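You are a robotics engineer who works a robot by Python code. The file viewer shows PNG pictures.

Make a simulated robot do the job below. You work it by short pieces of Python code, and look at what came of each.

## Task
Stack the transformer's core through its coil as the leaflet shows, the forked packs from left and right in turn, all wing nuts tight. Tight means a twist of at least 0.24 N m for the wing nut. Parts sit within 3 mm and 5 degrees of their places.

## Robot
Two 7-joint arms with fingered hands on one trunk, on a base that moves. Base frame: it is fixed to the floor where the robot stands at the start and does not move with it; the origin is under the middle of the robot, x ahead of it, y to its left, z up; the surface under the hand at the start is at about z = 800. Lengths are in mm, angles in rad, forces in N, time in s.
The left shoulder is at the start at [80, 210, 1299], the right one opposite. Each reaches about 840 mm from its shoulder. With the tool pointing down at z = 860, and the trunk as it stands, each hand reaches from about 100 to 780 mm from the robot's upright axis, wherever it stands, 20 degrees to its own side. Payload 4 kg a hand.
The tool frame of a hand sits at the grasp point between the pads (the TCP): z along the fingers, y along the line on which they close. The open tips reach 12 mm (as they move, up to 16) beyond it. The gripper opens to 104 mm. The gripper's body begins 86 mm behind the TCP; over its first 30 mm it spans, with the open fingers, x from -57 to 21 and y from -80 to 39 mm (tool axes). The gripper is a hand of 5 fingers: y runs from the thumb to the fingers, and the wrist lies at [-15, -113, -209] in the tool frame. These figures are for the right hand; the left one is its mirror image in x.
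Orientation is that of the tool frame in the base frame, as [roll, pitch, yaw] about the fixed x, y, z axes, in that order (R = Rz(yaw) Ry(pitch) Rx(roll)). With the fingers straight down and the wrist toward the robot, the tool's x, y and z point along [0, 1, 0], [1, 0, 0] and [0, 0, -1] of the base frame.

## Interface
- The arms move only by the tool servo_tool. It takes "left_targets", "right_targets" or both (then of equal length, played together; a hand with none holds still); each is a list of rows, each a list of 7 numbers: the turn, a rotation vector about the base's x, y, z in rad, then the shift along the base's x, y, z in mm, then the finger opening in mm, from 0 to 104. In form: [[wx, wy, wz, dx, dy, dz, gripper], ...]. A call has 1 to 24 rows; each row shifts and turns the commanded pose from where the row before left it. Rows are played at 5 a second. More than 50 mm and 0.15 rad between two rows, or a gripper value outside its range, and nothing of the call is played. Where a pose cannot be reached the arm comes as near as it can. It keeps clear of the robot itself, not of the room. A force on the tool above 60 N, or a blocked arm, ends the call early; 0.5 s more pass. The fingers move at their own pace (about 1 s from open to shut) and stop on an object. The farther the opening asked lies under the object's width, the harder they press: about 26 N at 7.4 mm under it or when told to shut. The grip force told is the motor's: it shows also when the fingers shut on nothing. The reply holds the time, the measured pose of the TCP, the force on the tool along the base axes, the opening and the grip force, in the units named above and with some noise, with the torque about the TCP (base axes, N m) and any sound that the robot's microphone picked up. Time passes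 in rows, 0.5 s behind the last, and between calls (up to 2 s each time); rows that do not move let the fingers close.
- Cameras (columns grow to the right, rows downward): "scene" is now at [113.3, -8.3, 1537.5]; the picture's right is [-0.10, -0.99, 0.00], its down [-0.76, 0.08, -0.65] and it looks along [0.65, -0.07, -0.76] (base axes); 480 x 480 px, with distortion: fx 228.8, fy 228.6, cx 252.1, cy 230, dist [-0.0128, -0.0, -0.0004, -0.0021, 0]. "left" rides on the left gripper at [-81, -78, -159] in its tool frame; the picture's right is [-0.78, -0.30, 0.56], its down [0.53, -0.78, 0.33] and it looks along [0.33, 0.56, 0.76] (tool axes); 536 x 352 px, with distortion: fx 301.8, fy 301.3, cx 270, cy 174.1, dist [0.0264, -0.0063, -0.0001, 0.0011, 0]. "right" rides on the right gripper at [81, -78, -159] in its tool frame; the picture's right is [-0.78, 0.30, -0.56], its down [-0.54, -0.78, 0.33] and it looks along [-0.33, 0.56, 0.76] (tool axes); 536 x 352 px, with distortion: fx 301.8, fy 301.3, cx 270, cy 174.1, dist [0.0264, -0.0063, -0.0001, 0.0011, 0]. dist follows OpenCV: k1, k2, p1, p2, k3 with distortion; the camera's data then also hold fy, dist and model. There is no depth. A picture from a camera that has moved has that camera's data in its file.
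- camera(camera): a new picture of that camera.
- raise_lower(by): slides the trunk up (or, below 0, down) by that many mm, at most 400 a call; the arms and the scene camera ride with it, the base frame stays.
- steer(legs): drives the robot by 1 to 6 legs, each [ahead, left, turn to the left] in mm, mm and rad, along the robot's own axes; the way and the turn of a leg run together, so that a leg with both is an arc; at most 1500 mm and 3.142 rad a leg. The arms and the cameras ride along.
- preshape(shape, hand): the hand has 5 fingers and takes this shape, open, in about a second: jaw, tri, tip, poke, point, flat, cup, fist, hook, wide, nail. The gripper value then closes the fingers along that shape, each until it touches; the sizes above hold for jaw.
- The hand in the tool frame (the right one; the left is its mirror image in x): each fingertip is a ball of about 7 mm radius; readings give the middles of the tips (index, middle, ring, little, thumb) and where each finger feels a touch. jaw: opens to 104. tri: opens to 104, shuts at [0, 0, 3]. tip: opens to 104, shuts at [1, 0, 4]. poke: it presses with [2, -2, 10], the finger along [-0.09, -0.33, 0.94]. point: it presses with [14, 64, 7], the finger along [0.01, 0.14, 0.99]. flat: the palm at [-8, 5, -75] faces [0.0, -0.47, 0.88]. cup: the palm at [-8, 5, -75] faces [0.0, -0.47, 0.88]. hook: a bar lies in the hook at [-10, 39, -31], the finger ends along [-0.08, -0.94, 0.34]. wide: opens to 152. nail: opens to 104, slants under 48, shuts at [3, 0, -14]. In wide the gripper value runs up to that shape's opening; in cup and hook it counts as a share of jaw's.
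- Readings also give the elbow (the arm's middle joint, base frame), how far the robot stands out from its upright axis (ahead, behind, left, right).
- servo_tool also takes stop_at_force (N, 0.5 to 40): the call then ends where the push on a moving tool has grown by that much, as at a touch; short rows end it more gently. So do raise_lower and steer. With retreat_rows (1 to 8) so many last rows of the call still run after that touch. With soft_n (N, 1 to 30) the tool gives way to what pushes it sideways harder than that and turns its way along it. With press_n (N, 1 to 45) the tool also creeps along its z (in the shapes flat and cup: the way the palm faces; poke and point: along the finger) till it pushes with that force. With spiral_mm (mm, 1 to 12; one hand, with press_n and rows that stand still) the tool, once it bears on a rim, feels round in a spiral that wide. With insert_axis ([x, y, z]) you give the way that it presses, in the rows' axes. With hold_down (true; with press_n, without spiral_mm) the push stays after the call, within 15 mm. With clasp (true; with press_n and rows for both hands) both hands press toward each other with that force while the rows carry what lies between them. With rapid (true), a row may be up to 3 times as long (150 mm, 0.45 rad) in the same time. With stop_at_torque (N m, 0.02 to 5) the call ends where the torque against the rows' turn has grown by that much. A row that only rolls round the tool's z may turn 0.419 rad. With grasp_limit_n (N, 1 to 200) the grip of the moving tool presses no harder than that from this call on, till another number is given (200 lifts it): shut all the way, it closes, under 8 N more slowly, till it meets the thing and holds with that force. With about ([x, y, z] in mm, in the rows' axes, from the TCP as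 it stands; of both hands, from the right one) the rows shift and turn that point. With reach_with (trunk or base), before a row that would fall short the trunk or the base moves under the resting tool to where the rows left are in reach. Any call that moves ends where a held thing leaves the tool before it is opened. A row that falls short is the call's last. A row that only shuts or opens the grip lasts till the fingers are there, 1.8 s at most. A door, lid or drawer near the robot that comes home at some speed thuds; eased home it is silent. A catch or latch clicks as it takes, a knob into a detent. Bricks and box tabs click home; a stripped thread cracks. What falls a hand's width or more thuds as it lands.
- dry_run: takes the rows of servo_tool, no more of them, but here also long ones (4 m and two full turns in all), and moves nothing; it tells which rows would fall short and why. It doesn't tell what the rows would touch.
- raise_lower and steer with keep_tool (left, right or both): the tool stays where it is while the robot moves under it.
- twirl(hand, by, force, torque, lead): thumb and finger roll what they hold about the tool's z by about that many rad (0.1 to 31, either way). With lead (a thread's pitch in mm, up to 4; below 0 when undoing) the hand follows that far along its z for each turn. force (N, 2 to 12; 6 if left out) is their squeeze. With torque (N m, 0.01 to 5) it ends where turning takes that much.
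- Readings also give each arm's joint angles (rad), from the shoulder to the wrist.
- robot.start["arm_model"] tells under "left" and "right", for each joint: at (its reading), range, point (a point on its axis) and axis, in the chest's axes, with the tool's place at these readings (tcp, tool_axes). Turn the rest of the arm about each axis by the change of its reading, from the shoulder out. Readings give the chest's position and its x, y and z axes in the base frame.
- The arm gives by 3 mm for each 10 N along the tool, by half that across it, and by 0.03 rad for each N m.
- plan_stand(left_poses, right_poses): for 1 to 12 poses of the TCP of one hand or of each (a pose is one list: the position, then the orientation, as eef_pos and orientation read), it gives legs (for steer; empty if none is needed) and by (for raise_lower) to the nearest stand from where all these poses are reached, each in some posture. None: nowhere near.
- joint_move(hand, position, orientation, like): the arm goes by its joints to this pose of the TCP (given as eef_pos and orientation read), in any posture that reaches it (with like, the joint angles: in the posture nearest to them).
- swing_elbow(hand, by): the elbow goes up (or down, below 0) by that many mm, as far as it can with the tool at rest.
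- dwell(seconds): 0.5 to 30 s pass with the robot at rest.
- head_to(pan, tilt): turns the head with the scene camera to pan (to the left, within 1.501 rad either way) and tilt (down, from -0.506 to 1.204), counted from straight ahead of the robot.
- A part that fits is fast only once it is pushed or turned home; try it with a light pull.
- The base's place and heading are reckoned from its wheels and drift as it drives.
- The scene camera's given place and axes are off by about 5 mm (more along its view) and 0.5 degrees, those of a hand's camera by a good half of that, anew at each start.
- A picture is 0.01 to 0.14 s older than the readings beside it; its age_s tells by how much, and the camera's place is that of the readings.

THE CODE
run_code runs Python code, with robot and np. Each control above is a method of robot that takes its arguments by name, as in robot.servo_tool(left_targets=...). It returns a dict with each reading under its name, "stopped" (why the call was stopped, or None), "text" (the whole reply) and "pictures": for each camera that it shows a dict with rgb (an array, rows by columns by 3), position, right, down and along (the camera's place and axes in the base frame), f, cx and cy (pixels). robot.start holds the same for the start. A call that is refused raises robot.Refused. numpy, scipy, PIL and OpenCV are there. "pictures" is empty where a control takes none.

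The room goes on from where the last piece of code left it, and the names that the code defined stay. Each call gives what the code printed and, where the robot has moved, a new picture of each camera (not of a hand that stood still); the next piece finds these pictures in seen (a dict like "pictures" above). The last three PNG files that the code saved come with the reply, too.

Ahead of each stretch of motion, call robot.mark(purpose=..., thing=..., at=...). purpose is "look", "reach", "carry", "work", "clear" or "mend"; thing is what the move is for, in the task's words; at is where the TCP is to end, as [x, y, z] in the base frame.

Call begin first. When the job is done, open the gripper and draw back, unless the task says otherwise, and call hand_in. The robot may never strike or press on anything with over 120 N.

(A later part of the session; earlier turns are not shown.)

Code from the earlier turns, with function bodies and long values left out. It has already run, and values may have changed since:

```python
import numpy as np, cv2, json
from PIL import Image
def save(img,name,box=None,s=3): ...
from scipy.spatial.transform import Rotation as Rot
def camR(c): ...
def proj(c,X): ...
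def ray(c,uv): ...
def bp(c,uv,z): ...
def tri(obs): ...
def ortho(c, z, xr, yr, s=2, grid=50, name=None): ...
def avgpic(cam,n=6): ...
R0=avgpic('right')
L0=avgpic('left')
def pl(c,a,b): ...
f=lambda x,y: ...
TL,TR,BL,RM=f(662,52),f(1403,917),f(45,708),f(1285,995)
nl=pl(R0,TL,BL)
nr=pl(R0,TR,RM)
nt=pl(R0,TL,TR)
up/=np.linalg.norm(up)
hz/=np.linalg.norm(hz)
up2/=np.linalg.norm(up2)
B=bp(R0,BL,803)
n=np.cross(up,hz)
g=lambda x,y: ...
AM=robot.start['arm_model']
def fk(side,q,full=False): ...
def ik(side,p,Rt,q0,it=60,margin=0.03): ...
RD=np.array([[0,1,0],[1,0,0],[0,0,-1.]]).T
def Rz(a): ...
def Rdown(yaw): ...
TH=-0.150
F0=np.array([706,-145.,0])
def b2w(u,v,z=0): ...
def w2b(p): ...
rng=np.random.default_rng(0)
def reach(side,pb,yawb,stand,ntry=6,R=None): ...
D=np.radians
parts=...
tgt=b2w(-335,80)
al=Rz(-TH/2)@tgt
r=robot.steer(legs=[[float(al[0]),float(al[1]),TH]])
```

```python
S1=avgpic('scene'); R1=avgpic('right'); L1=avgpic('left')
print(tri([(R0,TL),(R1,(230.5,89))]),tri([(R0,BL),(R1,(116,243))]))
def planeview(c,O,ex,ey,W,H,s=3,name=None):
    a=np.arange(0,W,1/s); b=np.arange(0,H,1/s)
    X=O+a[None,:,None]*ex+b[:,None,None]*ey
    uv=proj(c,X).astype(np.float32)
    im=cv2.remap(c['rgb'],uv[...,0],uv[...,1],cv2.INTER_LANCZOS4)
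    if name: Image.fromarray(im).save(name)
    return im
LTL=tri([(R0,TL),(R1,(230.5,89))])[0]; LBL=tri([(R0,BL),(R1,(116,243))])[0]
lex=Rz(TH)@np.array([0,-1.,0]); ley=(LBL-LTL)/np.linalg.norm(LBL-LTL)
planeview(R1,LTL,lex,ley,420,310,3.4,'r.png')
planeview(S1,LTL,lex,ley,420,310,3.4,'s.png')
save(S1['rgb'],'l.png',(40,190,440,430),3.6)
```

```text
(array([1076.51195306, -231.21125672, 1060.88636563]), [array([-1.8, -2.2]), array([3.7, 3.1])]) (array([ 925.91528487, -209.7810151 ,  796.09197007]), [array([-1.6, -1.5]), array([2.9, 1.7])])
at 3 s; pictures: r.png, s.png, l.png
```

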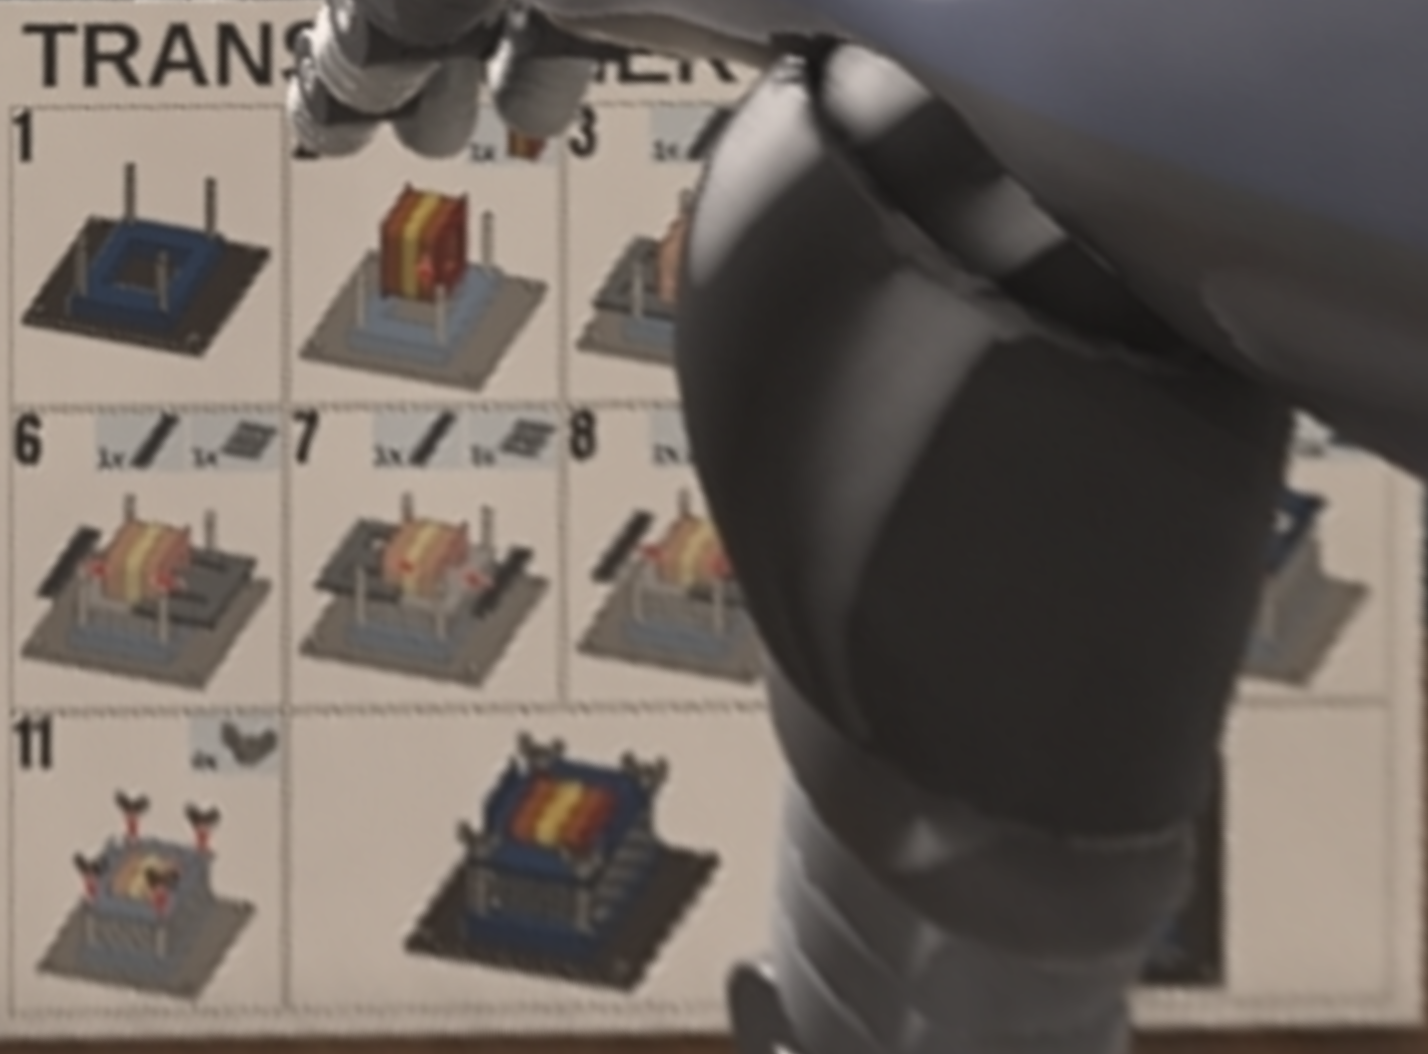

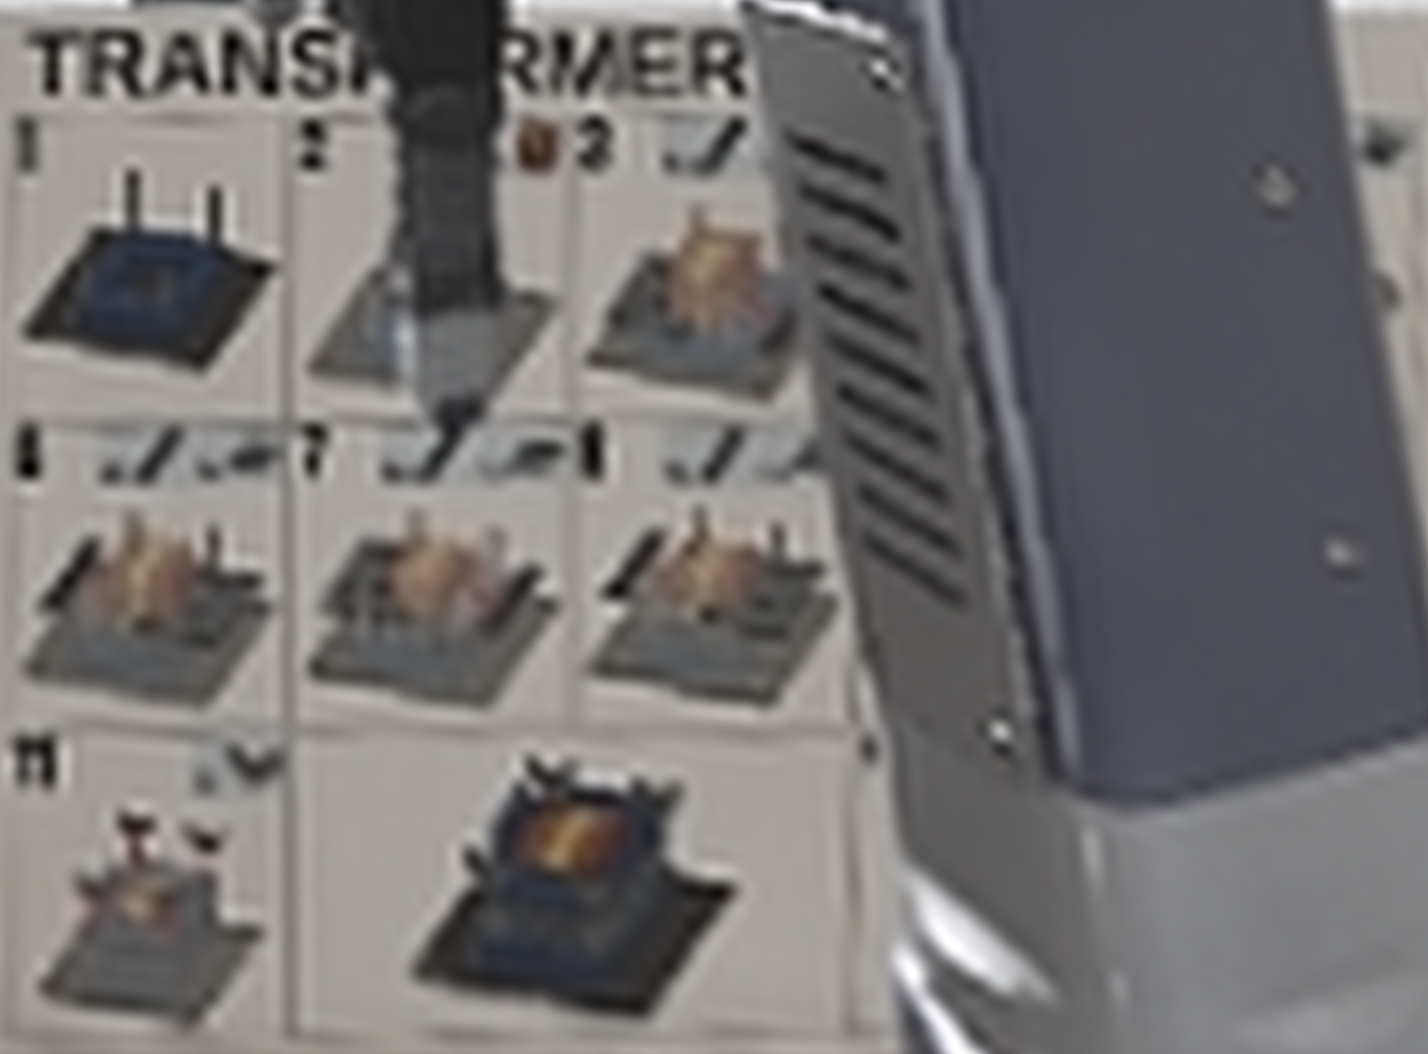

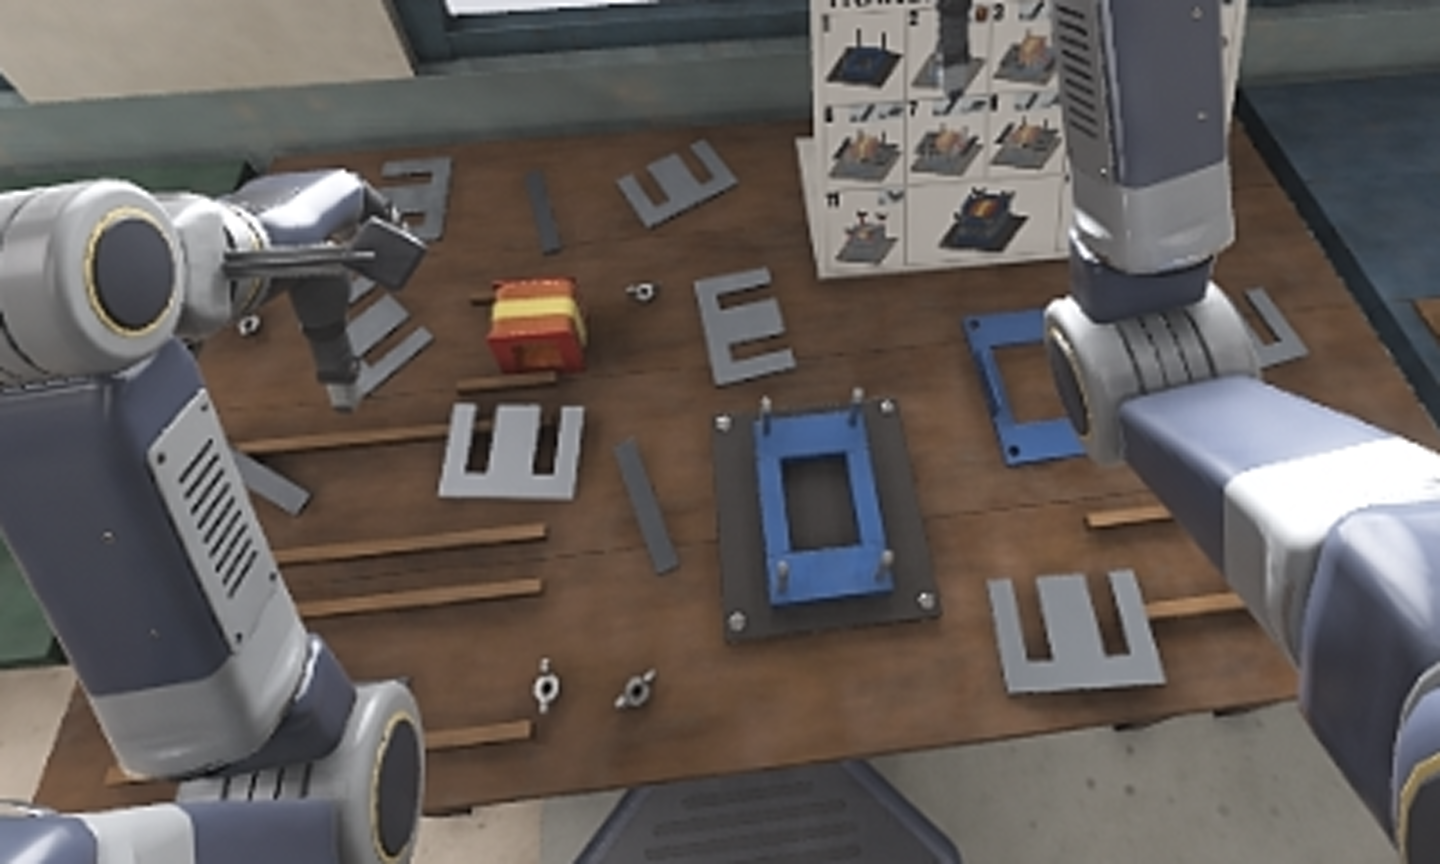

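```python
def state(r):
    global ST; ST=r; return r
state(r)
def pose(side,r=None):
    r=r or ST
    return np.array(r[side+'_eef_pos'],float),Rot.from_euler('xyz',r[side+'_orientation']).as_matrix()
CT={}
for side,c in (('left',L1),('right',R1)):
    p,R=pose(side); CT[side]=(R.T@(c['position']-p),camR(c)@R); print(side,CT[side])
def simcam(side,p,R):
    c=dict(L1 if side=='left' else R1); c['position']=p+R@CT[side][0]; M=CT[side][1]@R.T
    c['right'],c['down'],c['along']=M; return c
mask=np.zeros((352,536),np.uint8)
cv2.fillPoly(mask,[np.array([(268,158),(300,133),(350,116),(385,120),(440,162),(536,222),(536,352),(385,352),(370,282),(310,312),(240,347),(212,345),(215,315),(280,255),(300,220),(345,200),(290,178)])],1)
def vis(c,X,side='right'):
    uv=proj(c,X); u=np.round(uv[:,0]).astype(int); v=np.round(uv[:,1]).astype(int)
    ok=(u>3)&(u<532)&(v>3)&(v<348)
    m=mask if side=='right' else mask[:,::-1]
    ok[ok]&=m[v[ok],u[ok]]==0
    return ok
LP=np.array([LTL+a*lex+b*ley for a in np.arange(250,410,20) for b in np.arange(130,300,20)])
BP=np.array([b2w(u,v,800) for u in np.arange(-140,200,30) for v in np.arange(-540,-240,30)])
res=[]
for u in range(-200,101,50):
  for v in range(-550,-199,50):
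    for z in (1000,1060,1120):
      for yaw in (-60,-45,-30,-15,0,15):
        R=Rdown(TH+D(yaw)); c=simcam('right',b2w(u,v,z),R)
        res.append((vis(c,LP).mean()+vis(c,BP).mean(),vis(c,LP).mean(),u,v,z,yaw))
res.sort(reverse=True)
for x in res[:25]: print(np.round(x,2), round(reach('right',x[2:5],D(x[5]),(-335,80,0,0))[1],3))
```

```text
left (array([ -80.8292182 ,  -79.81836025, -159.93363265]), array([[-0.77656034, -0.29772234,  0.55520026],
       [ 0.53498456, -0.7771171 ,  0.33169577],
       [ 0.33260799,  0.55465372,  0.76270441]]))
right (array([  80.64442603,  -77.14274676, -158.43955684]), array([[-0.7746248 ,  0.29524771, -0.55931772],
       [-0.53587931, -0.77601989,  0.33264197],
       [-0.3358881 ,  0.55738866,  0.75928718]]))
[ 2.00e+00  1.00e+00 -1.00e+02 -4.50e+02  1.12e+03  1.50e+01] 0.051
[ 1.98e+00  1.00e+00 -1.50e+02 -4.50e+02  1.12e+03  1.50e+01] 0.0
[ 1.97e+00  9.90e-01 -1.00e+02 -4.00e+02  1.12e+03  0.00e+00] 0.0
[ 1.97e+00  1.00e+00 -1.00e+02 -4.00e+02  1.12e+03  1.50e+01] 0.0
[ 1.96e+00  9.90e-01 -1.00e+02 -5.00e+02  1.12e+03  1.50e+01] 0.0
[ 1.95e+00  9.60e-01 -1.50e+02 -5.00e+02  1.12e+03  1.50e+01] 0.0
[ 1.95e+00  1.00e+00 -1.50e+02 -4.00e+02  1.12e+03  1.50e+01] 0.0
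[ 1.95e+00  1.00e+00 -2.00e+02 -4.50e+02  1.12e+03  1.50e+01] 0.0
[ 1.94e+00  1.00e+00 -5.00e+01 -4.50e+02  1.12e+03  1.50e+01] 0.0
[ 1.93e+00  9.60e-01 -1.50e+02 -4.00e+02  1.12e+03  0.00e+00] 0.231
[ 1.92e+00  1.00e+00 -5.00e+01 -4.00e+02  1.12e+03  0.00e+00] 0.0
[ 1.92e+00  1.00e+00 -1.00e+02 -3.50e+02  1.12e+03  0.00e+00] 0.0
[ 1.92e+00  9.60e-01 -1.00e+02 -4.50e+02  1.06e+03  1.50e+01] 0.021
[ 1.92e+00  9.90e-01 -5.00e+01 -4.50e+02  1.06e+03  1.50e+01] 0.0
[ 1.91e+00  1.00e+00 -5.00e+01 -4.00e+02  1.12e+03  1.50e+01] 0.0
[ 1.91e+00  1.00e+00 -1.50e+02 -3.50e+02  1.12e+03  0.00e+00] 0.279
[ 1.91e+00  1.00e+00 -2.00e+02 -4.00e+02  1.12e+03  1.50e+01] 0.0
[ 1.90e+00  9.90e-01 -5.00e+01 -5.00e+02  1.12e+03  1.50e+01] 0.001
[ 1.90e+00  1.00e+00 -5.00e+01 -3.50e+02  1.12e+03 -1.50e+01] 0.001
[ 1.90e+00  1.00e+00 -1.00e+02 -4.00e+02  1.06e+03  1.50e+01] 0.078
[ 1.90e+00  9.20e-01 -1.00e+02 -4.50e+02  1.12e+03  0.00e+00] 0.0
[ 1.89e+00  9.40e-01 -1.00e+02 -3.50e+02  1.12e+03 -1.50e+01] 0.0
[ 1.89e+00  9.20e-01 -2.00e+02 -5.00e+02  1.12e+03  1.50e+01] 0.0
[ 1.89e+00  9.40e-01 -5.00e+01 -4.00e+02  1.12e+03 -1.50e+01] 0.0
[ 1.88e+00  9.60e-01 -5.00e+01 -4.50e+02  1.12e+03  0.00e+00] 0.0
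at 3 s; pictures: none, as the robot has not moved
```

```python
np.set_printoptions(suppress=True,precision=2,linewidth=160)
GR={'left':104.,'right':104.}
def path_rows(p0,R0_,g0,wps,vmax=40,wmax=0.13,ease=True,n=None):
    """wps: list of (p,R,g); one smooth run through them"""
    Ps=[p0]+[np.array(w[0],float) for w in wps]; Rs=[R0_]+[w[1] for w in wps]; Gs=[g0]+[w[2] for w in wps]
    L=[max(np.linalg.norm(Ps[i+1]-Ps[i])/vmax,np.linalg.norm(Rot.from_matrix(Rs[i+1]@Rs[i].T).as_rotvec())/wmax,1e-3) for i in range(len(wps))]
    cum=np.r_[0,np.cumsum(L)]; T=cum[-1]
    if n is None: n=int(np.ceil(T+(1.2 if ease and T>1 else 0)))
    w=np.ones(n)
    if ease and n>=3:
        w[0]=0.6; w[-1]=0.35
        if n>=5: w[-2]=0.8
    s=np.cumsum(w)/w.sum()*T
    rows=[]; pp,RR=p0,R0_
    for x in s:
        i=min(np.searchsorted(cum,x-1e-9)-1,len(wps)-1); i=max(i,0); a=(x-cum[i])/L[i]
        p=Ps[i]+a*(Ps[i+1]-Ps[i]); R=Rot.from_rotvec(a*Rot.from_matrix(Rs[i+1]@Rs[i].T).as_rotvec()).as_matrix()@Rs[i]
        g=Gs[i+1]
        rows.append([*Rot.from_matrix(R@RR.T).as_rotvec(),*(p-pp),g]); pp,RR=p,R
    return [[float(v) for v in r_] for r_ in rows]
def brief(r,sides=('left','right')):
    for s in sides:
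        p,R=pose(s,r)
        print(s,'p',p,'bench',w2b(p),'yaw',round(np.degrees(np.arctan2(R[1,1],R[0,1])-TH),2),'zaxis',np.round(R[:,2],3),'F',r[s+'_ft_force'],'M',r[s+'_moment'],'w',r[s+'_gripper_width'],'gf',r[s+'_gripper_force'])
    keys=set(robot.start.keys())
    extra=[l for l in r['text'].split('\n') if l.split(':')[0] not in keys]
    print('t',r['clock'],'stopped:',r['stopped'],extra)
def go(side,wps,vmax=40,wmax=0.13,ease=True,dry=False,quiet=False,**kw):
    p,R=pose(side)
    rows=path_rows(p,R,GR[side],wps,vmax,wmax,ease)
    if dry:
        print(len(rows),robot.dry_run(**{side+'_targets':rows})['text']); return
    for i in range(0,len(rows),24):
        r=state(robot.servo_tool(**{side+'_targets':rows[i:i+24]},**kw)); GR[side]=rows[i:i+24][-1][6]
        if r['stopped']: break
    if not quiet: brief(r,(side,))
    return r
def mark(purpose,thing,at): robot.mark(purpose=purpose,thing=thing,at=[float(x) for x in at])
tp=b2w(-50,-400,1100)
go('right',[(tp,Rdown(TH+D(5)),60)],dry=True)
mark('look','the leaflet',tp)
r=go('right',[(tp,Rdown(TH+D(5)),60)])
print(r['text'])
```

```text
12 every row is in reach
right fingertips at the last pose, as now bent (base frame): [[654.0, -531.0, 1096.0], [654.0, -548.0, 1095.0], [653.0, -565.0, 1099.0], [650.0, -580.0, 1118.0], [537.0, -529.0, 1096.0]]
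right p [ 595.7 -532.9 1098.5] bench [ -51.09 -400.03 1098.5 ] yaw 4.77 zaxis [ 0.  0. -1.] F [0.4, 0.7, -0.8] M [0.02, -0.02, -0.01] w 60.0 gf 0.0
t 6.7 stopped: None ["right joints allow a turn about the tool's z of: [1.222, -2.793]"]
clock: 6.7
left_eef_pos: [815.8, 134.8, 1073.8]
left_orientation: [-3.141, -0.003, 1.43]
left_ft_force: [0.6, -0.7, 0.5]
left_moment: [0.0, -0.01, -0.02]
left_gripper_width: 103.6
left_gripper_force: 0.0
left_shape: jaw
left_fingertips: [[-6.6, 58.0, 4.0], [11.6, 59.3, 3.9], [27.9, 60.1, 0.2], [43.0, 57.4, -19.6], [0.1, -59.0, 1.4]]
left_joint angles: [0.0, 0.342, 0.066, 2.283, 0.021, -1.981, -0.054]
left_elbow: [572.0, 173.3, 1010.7]
right_eef_pos: [595.7, -532.9, 1098.5]
right_orientation: [3.138, -0.001, 1.504]
right_ft_force: [0.4, 0.7, -0.8]
right_moment: [0.02, -0.02, -0.01]
right_gripper_width: 60.0
right_gripper_force: 0.0
right_shape: jaw
right_fingertips: [[5.9, 37.8, 4.4], [-10.9, 37.2, 4.5], [-27.0, 37.9, 0.3], [-43.5, 39.6, -11.9], [-0.6, -38.2, 3.2]]
right_joint angles: [1.742, 0.714, -0.574, 1.925, 1.122, -1.951, -0.545]
right_elbow: [364.0, -400.3, 1060.0]
right joints allow a turn about the tool's z of: [1.222, -2.793]
trunk travel left (down, up): [-674.0, 166.0]
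robot x, y, heading: [384.8, -10.0, -0.141]
stands out: [483.0, 270.0, 273.0, 557.0]
chest position: [384.2, -13.8, 1301.1]
chest axes: [[0.9901, -0.1405, -0.0014], [0.1405, 0.9901, 0.001], [0.0012, -0.0011, 1.0]]
head pan, tilt: [-0.105, 0.86]
at 7 s; pictures: scene, right
```

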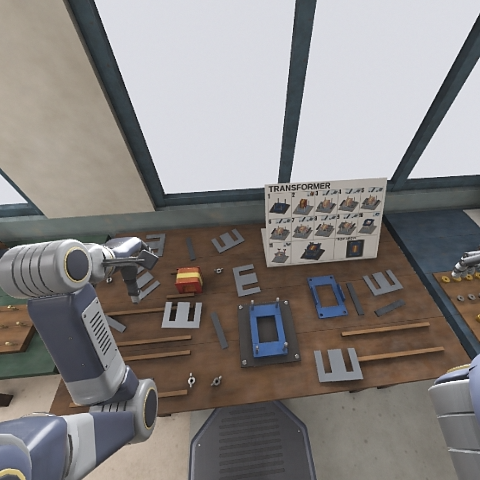

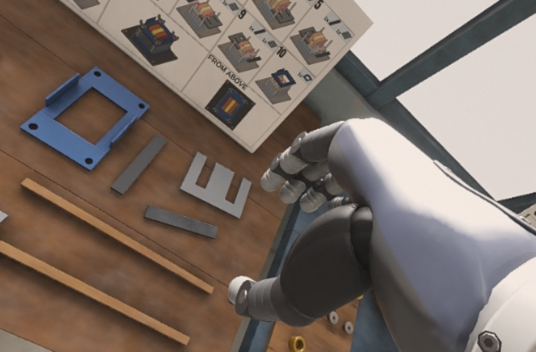

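```python
S2=avgpic('scene',8); R2=avgpic('right',8)
planeview(R2,LTL,lex,ley,420,320,3.3,'r.png')
planeview(S2,LTL,lex,ley,420,320,3.3,'s.png')
def orthob(c,z,ur,vr,s=2,grid=50,name=None):
    us=ur[1]-(np.arange(int((ur[1]-ur[0])*s)))/s; vs=vr[1]-(np.arange(int((vr[1]-vr[0])*s)))/s
    UU,VV=np.meshgrid(us,vs,indexing='ij')
    X=np.stack([UU,VV,np.full_like(UU,z)],-1)@Rz(TH).T+F0
    uv=proj(c,X).astype(np.float32)
    im=cv2.remap(c['rgb'],uv[...,0],uv[...,1],cv2.INTER_CUBIC)
    if grid:
        ov=im.copy()
        for x in np.arange(np.ceil(ur[0]/grid)*grid,ur[1],grid):
            r_=int(round((ur[1]-x)*s)); cv2.line(ov,(0,r_),(im.shape[1],r_),(0,255,255),1)
            for o in (im,ov): cv2.putText(o,'%d'%x,(2,r_-2),0,0.45,(255,255,0),1)
        for y in np.arange(np.ceil(vr[0]/grid)*grid,vr[1],grid):
            q=int(round((vr[1]-y)*s)); cv2.line(ov,(q,0),(q,im.shape[0]),(0,255,255),1)
            for o in (im,ov): cv2.putText(o,'%d'%y,(q+2,12),0,0.45,(255,255,0),1)
        im=cv2.addWeighted(im,0.78,ov,0.22,0)
    if name: Image.fromarray(im).save(name)
    return im
orthob(S2,803,(-200,450),(-560,600),1.3,name='l.png');
```

```text
at 7 s; pictures: r.png, s.png, l.png
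```

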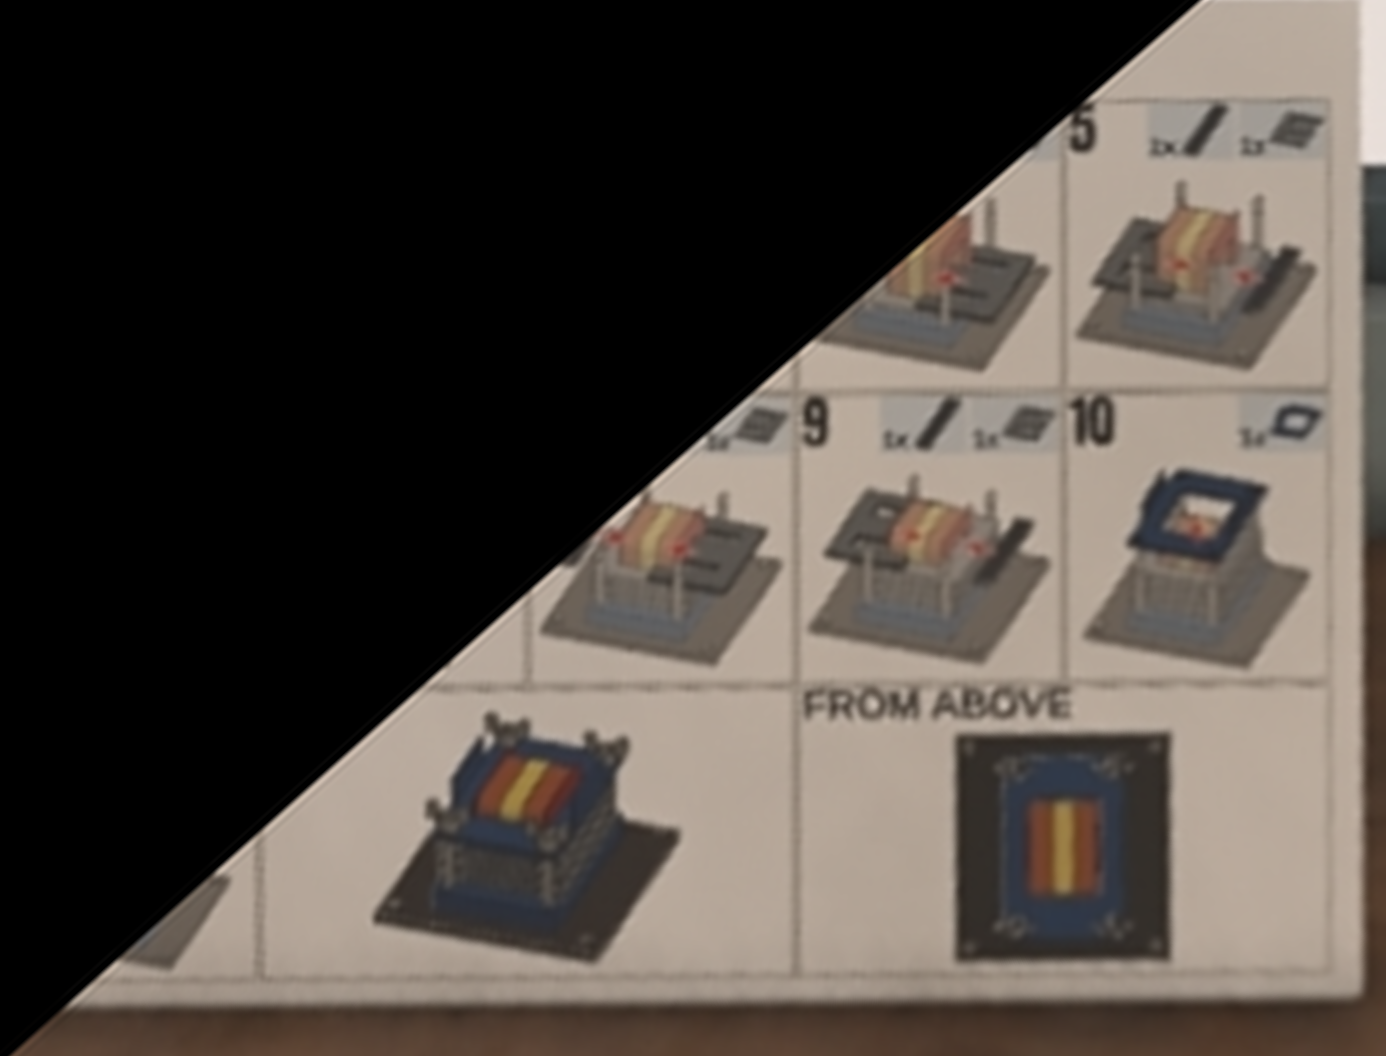

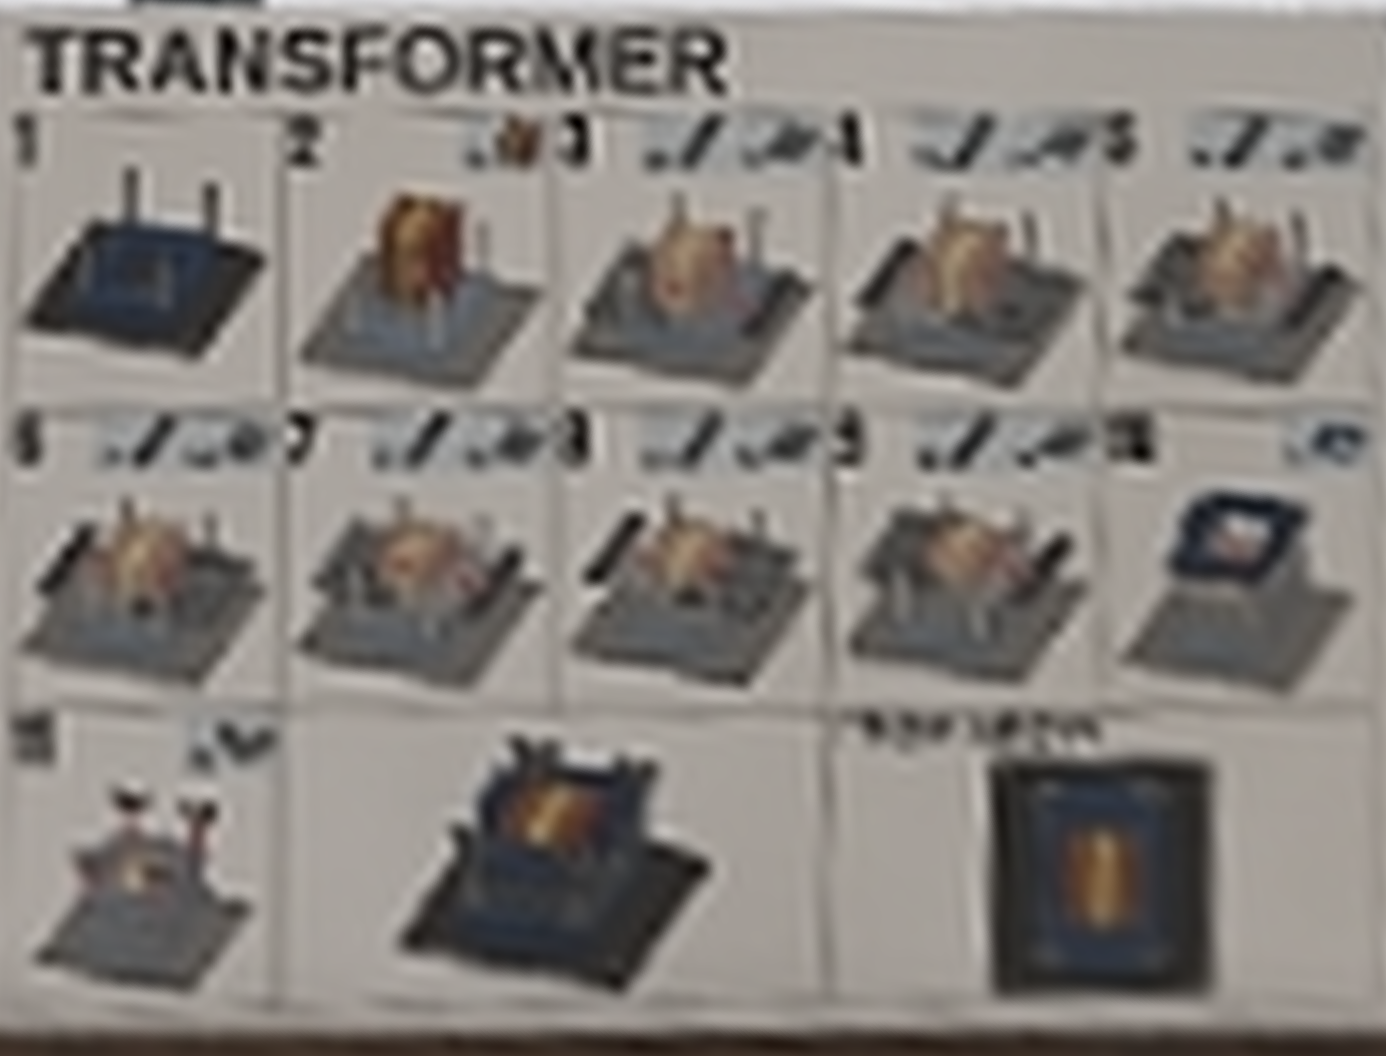

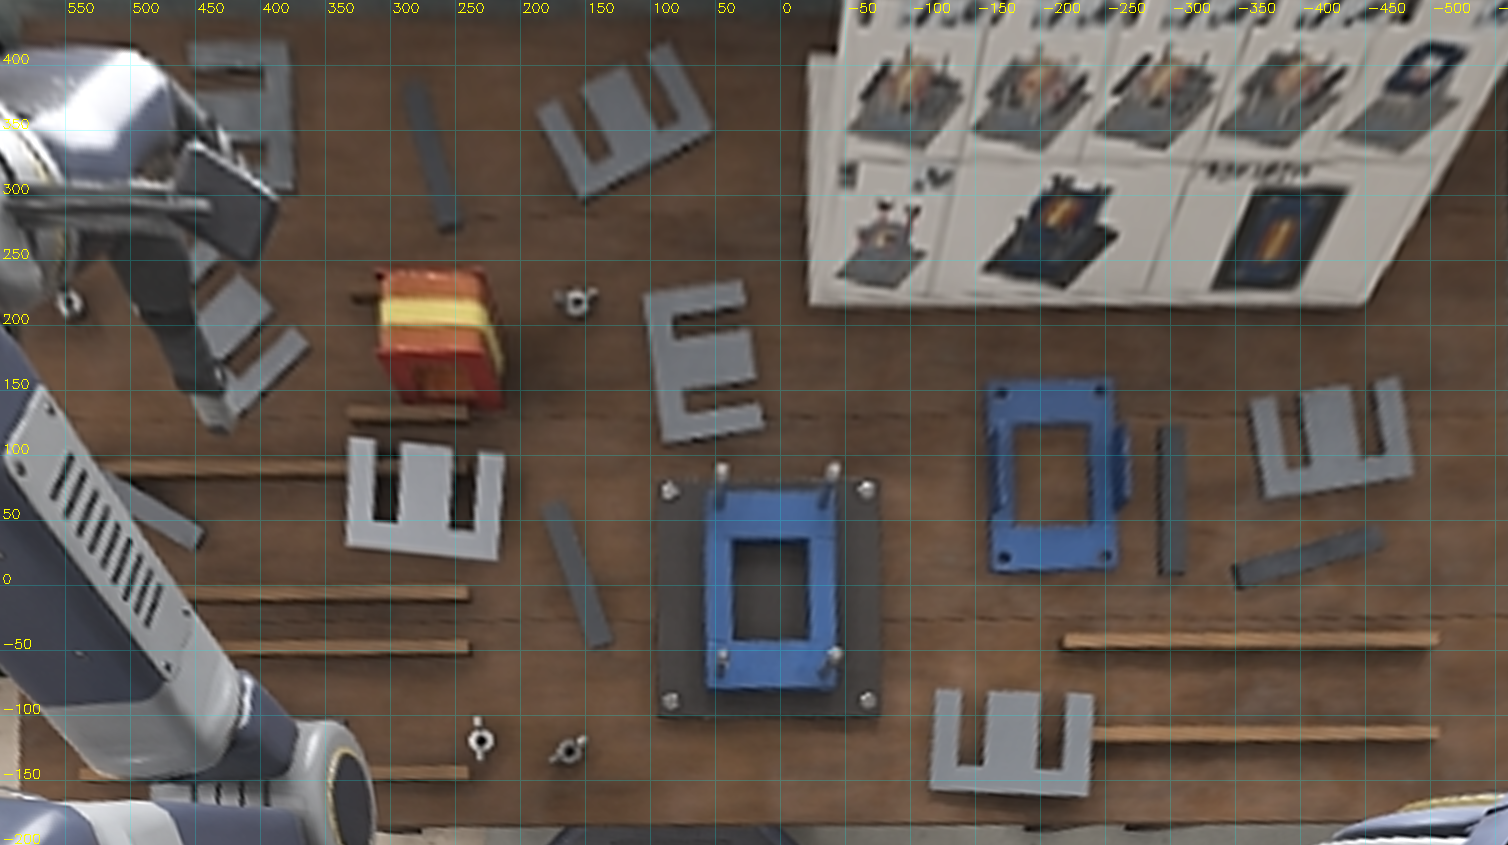

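```python
rs=[robot.camera(camera='right') for i in range(8)]
print(rs[0]['text'])
print(np.array([x['pictures']['right']['position'] for x in rs]))
print(np.array([x['pictures']['right']['along'] for x in rs])*1000)
print(rs[0].keys())
save(L1['rgb'],'l.png',(230,0,536,352),4)
save(R2['rgb'],'r.png',(0,50,280,352),4.5)
save(R0['rgb'],'s.png',(0,0,260,260),5)
```

```text
taken
[[ 524.  -446.  1255.7]
 [ 524.  -446.  1255.7]
 [ 524.  -446.  1255.7]
 [ 524.  -446.  1255.7]
 [ 524.  -446.  1255.7]
 [ 524.  -446.  1255.7]
 [ 524.  -446.  1255.7]
 [ 524.  -446.  1255.7]]
[[ 534.7 -371.4 -759. ]
 [ 534.7 -371.4 -759. ]
 [ 534.7 -371.4 -759. ]
 [ 534.7 -371.4 -759. ]
 [ 534.7 -371.4 -759. ]
 [ 534.7 -371.4 -759. ]
 [ 534.7 -371.4 -759. ]
 [ 534.7 -371.4 -759. ]]
dict_keys(['stopped', 'text', 'taken', 'pictures'])
at 7 s; pictures: l.png, r.png, s.png
```

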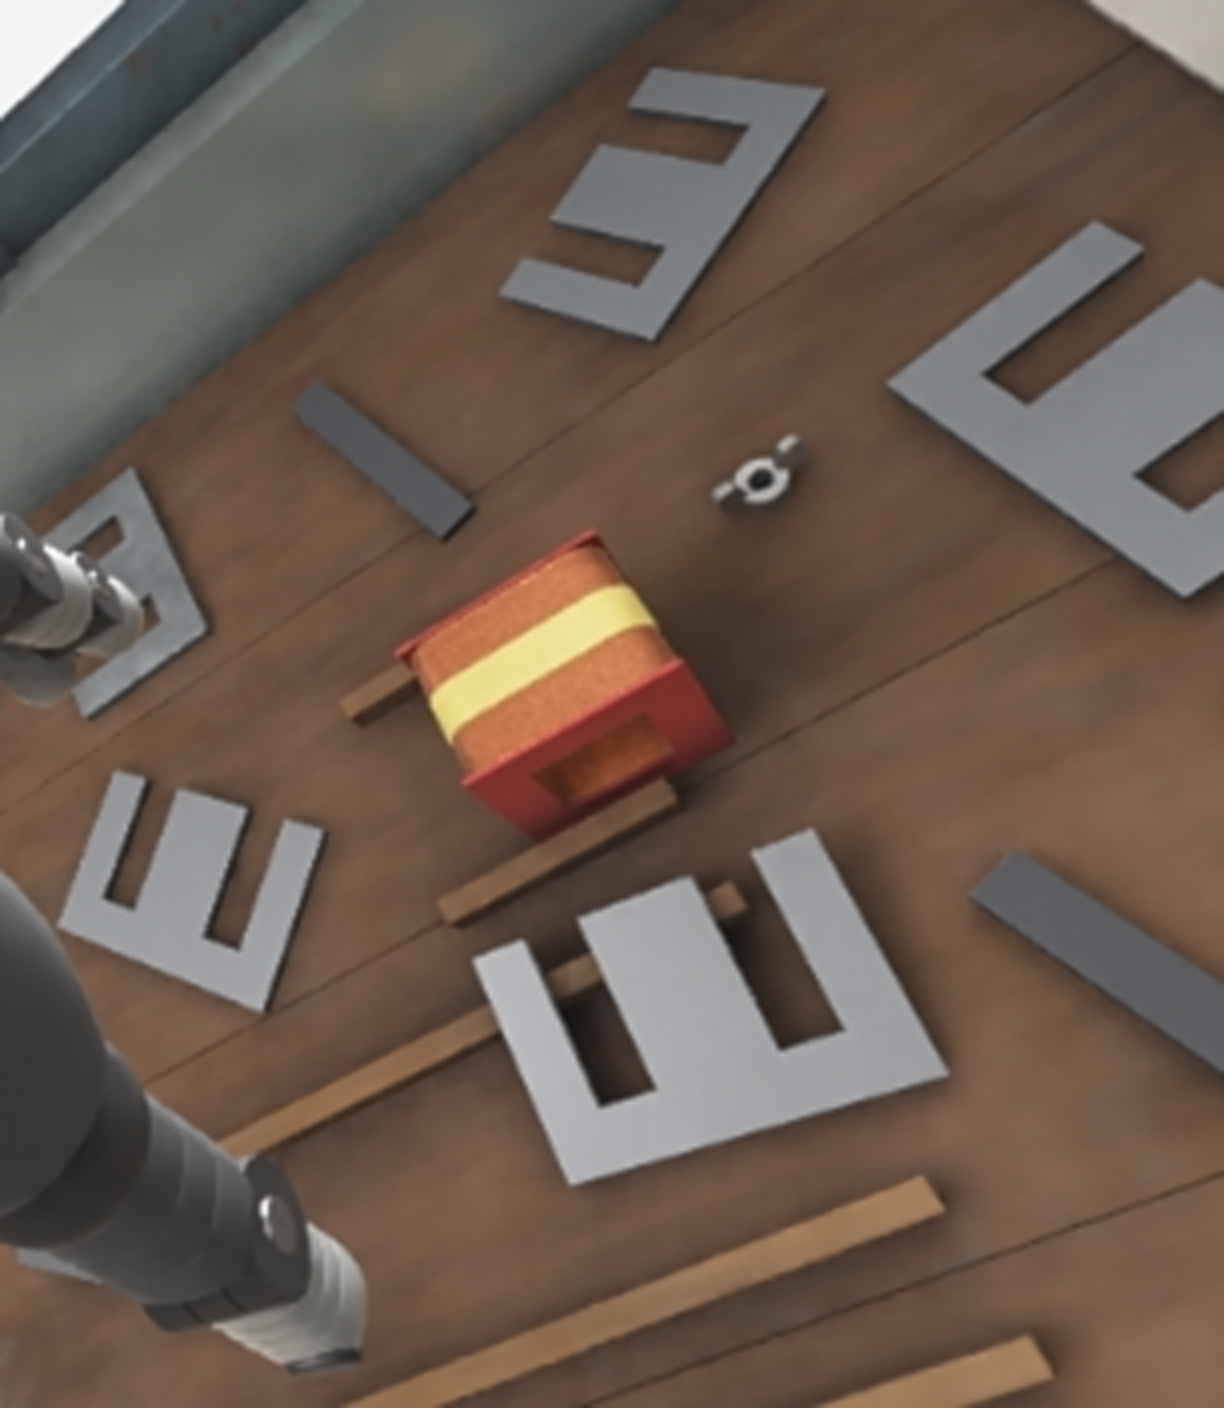

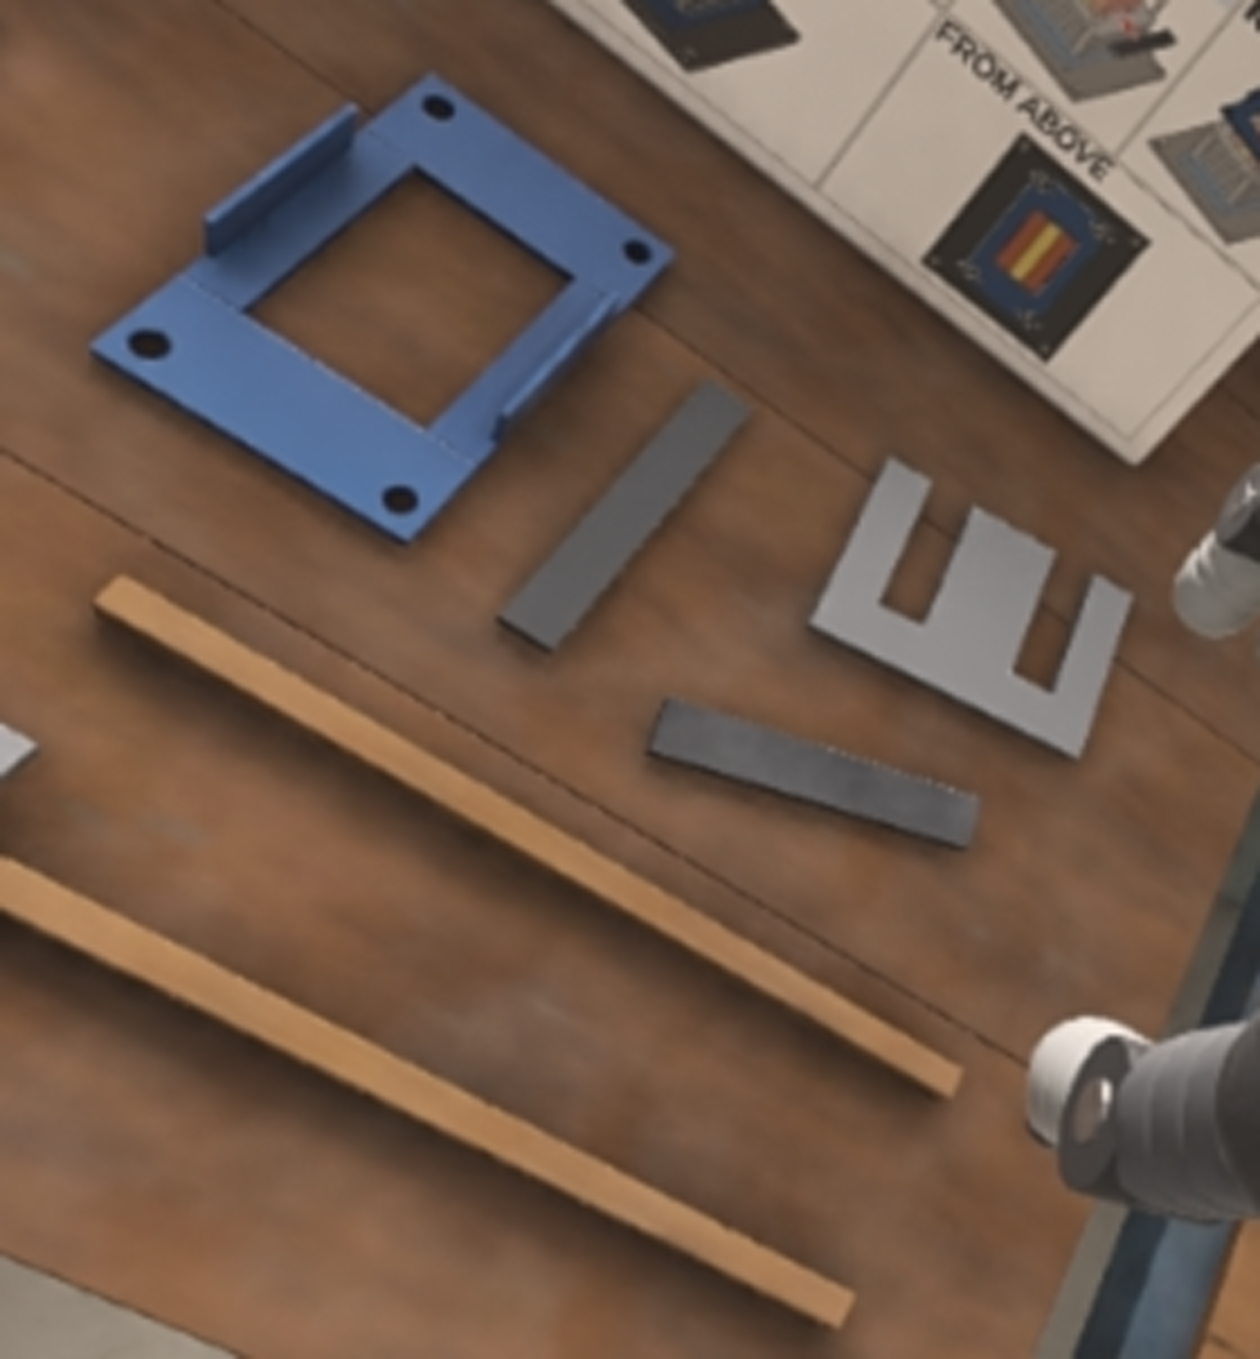

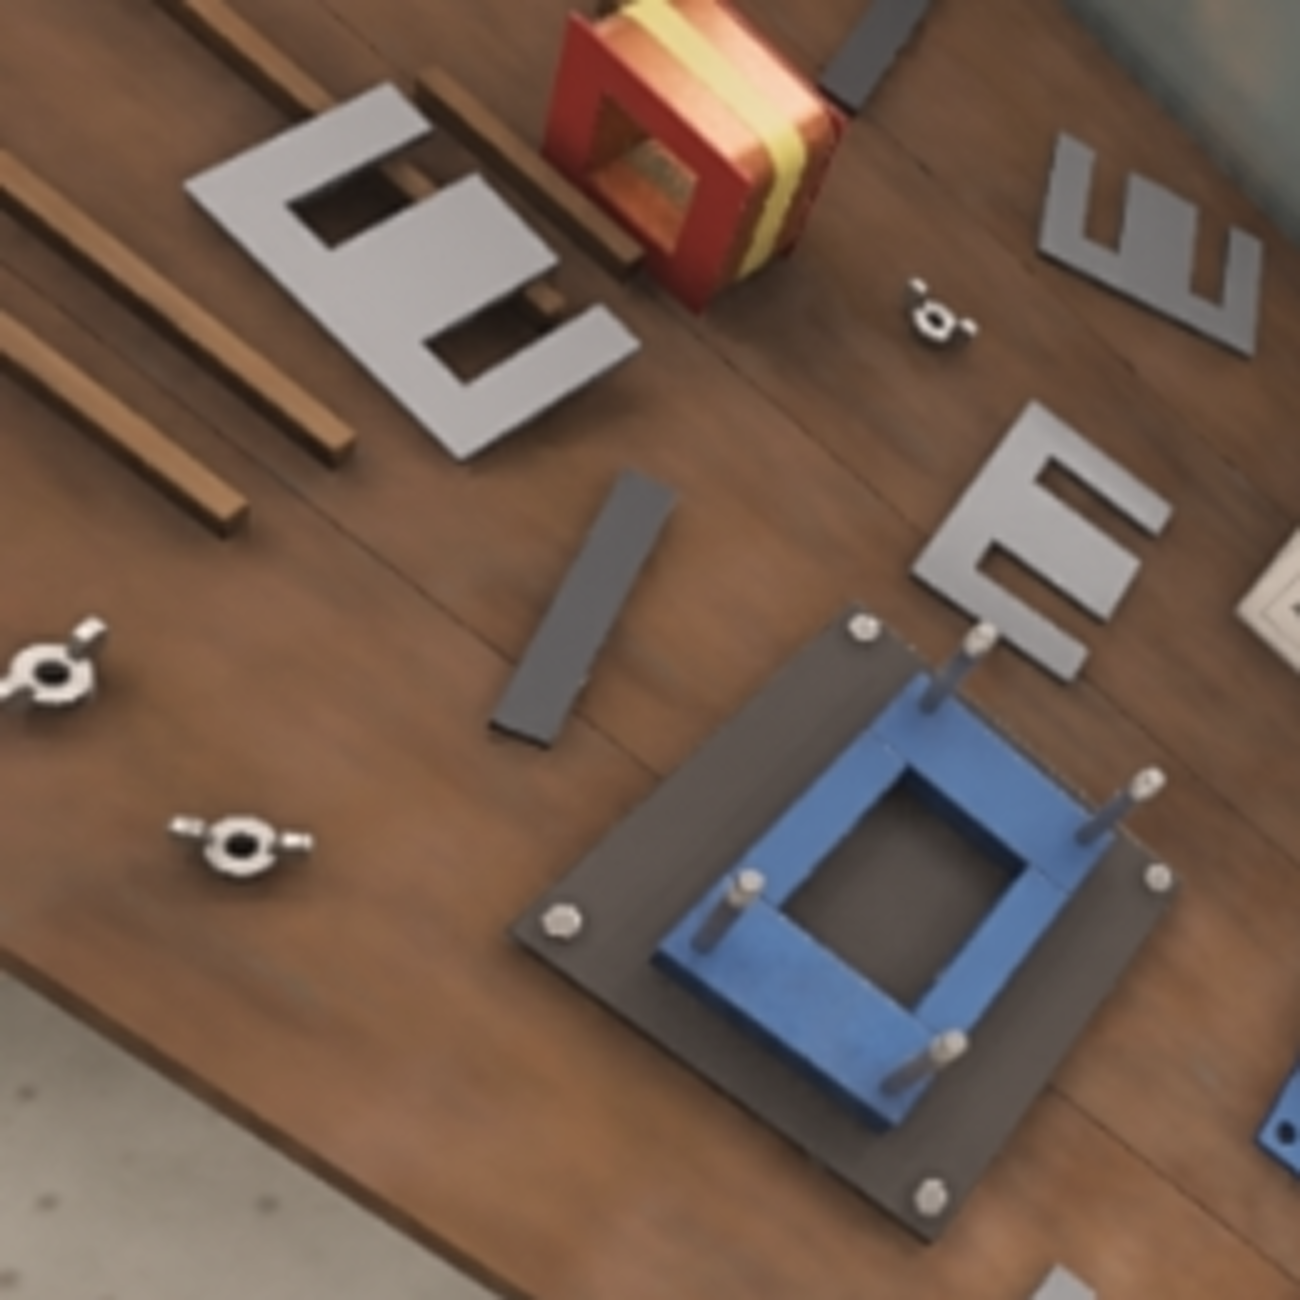

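```python
from scipy.optimize import least_squares
from scipy.ndimage import map_coordinates, gaussian_filter
for c,rr,s in ((R2,ST,'right'),(R0,robot.start,'right'),(L0,robot.start,'left')):
    p,R=pose(s,rr); print(R.T@(c['position']-p),np.round((camR(c)@R)[2],4))
def px(x,y,x0,y0,s): return (x0+(x+.5)/s-.5,y0+(y+.5)/s-.5)
def bpb(c,uv,z): return w2b(bp(c,uv,z))
print('E5',[bpb(L1,px(x,y,230,0,4),804)[:2] for x,y in [(655,68),(826,88),(653,340),(498,294)]])
print('E3',[bpb(L1,px(x,y,230,0,4),804)[:2] for x,y in [(114,771),(58,926),(264,1011),(326,830)]])
print('E7',[bpb(R2,px(x,y,0,50,4.5),804)[:2] for x,y in [(890,456),(809,624),(1080,758),(1134,595)]])
print('E1',[bpb(R0,px(x,y,0,0,5),804)[:2] for x,y in [(1173,511),(1034,399),(910,569),(1070,681)]])
print('frame',[bpb(R0,px(x,y,0,0,5),820)[:2] for x,y in [(921,671),(1113,825),(893,1118),(655,952)]])
print('hole',[bpb(R0,px(x,y,0,0,5),820)[:2] for x,y in [(907,764),(1028,863),(912,1013),(781,907)]])
print('studs',[bpb(R0,px(x,y,0,0,5),820)[:2] for x,y in [(928,708),(1084,836),(892,1086),(702,944)]])
print('top',[bpb(R2,px(x,y,0,50,4.5),804)[:2] for x,y in [(432,71),(677,254),(411,538),(90,345)]])
print('top holes',[bpb(R2,px(x,y,0,50,4.5),804)[:2] for x,y in [(438,107),(636,252),(400,499),(149,344)]])
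print('top win',[bpb(R2,px(x,y,0,50,4.5),804)[:2] for x,y in [(415,165),(576,277),(430,429),(243,312)]])
```

```text
[  82.08  -76.78 -157.39] [-0.34  0.56  0.76]
[  81.24  -78.64 -159.31] [-0.34  0.56  0.76]
[ -81.2   -78.33 -158.64] [0.33 0.56 0.76]
E5 [array([428.6 ,  81.65]), array([362.09,  46.64]), array([308.32, 149.01]), array([377.13, 184.26])]
E3 [array([278.45, 439.08]), array([224.16, 491.62]), array([142.93, 409.04]), array([196.84, 355.22])]
E7 [array([ 153.41, -356.88]), array([  77.19, -368.53]), array([  96.09, -481.29]), array([ 171.37, -469.69])]
E1 [array([239.85,  16.71]), array([231.83,  93.01]), array([117.7 ,  78.34]), array([128.21,   2.71])]
frame [array([73.59, 47.64]), array([ 76.89, -45.37]), array([-70.53, -45.52]), array([-73.76,  47.05])]
hole [array([38.49, 28.6 ]), array([ 38.87, -28.35]), array([-36.88, -28.85]), array([-35.63,  27.62])]
studs [array([62.96, 36.62]), array([ 64.2 , -38.92]), array([-61.93, -38.72]), array([-62.39,  38.19])]
top [array([ 165.86, -157.74]), array([ 167.48, -253.28]), array([  25.54, -256.71]), array([  21.99, -162.24])]
top holes [array([ 155.65, -167.61]), array([ 157.39, -243.19]), array([  33.82, -246.75]), array([  31.5 , -171.09])]
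top win [array([ 131.9 , -177.16]), array([ 134.18, -235.55]), array([  57.98, -238.36]), array([  55.45, -179.65])]
at 7 s; pictures: none, as the robot has not moved
```

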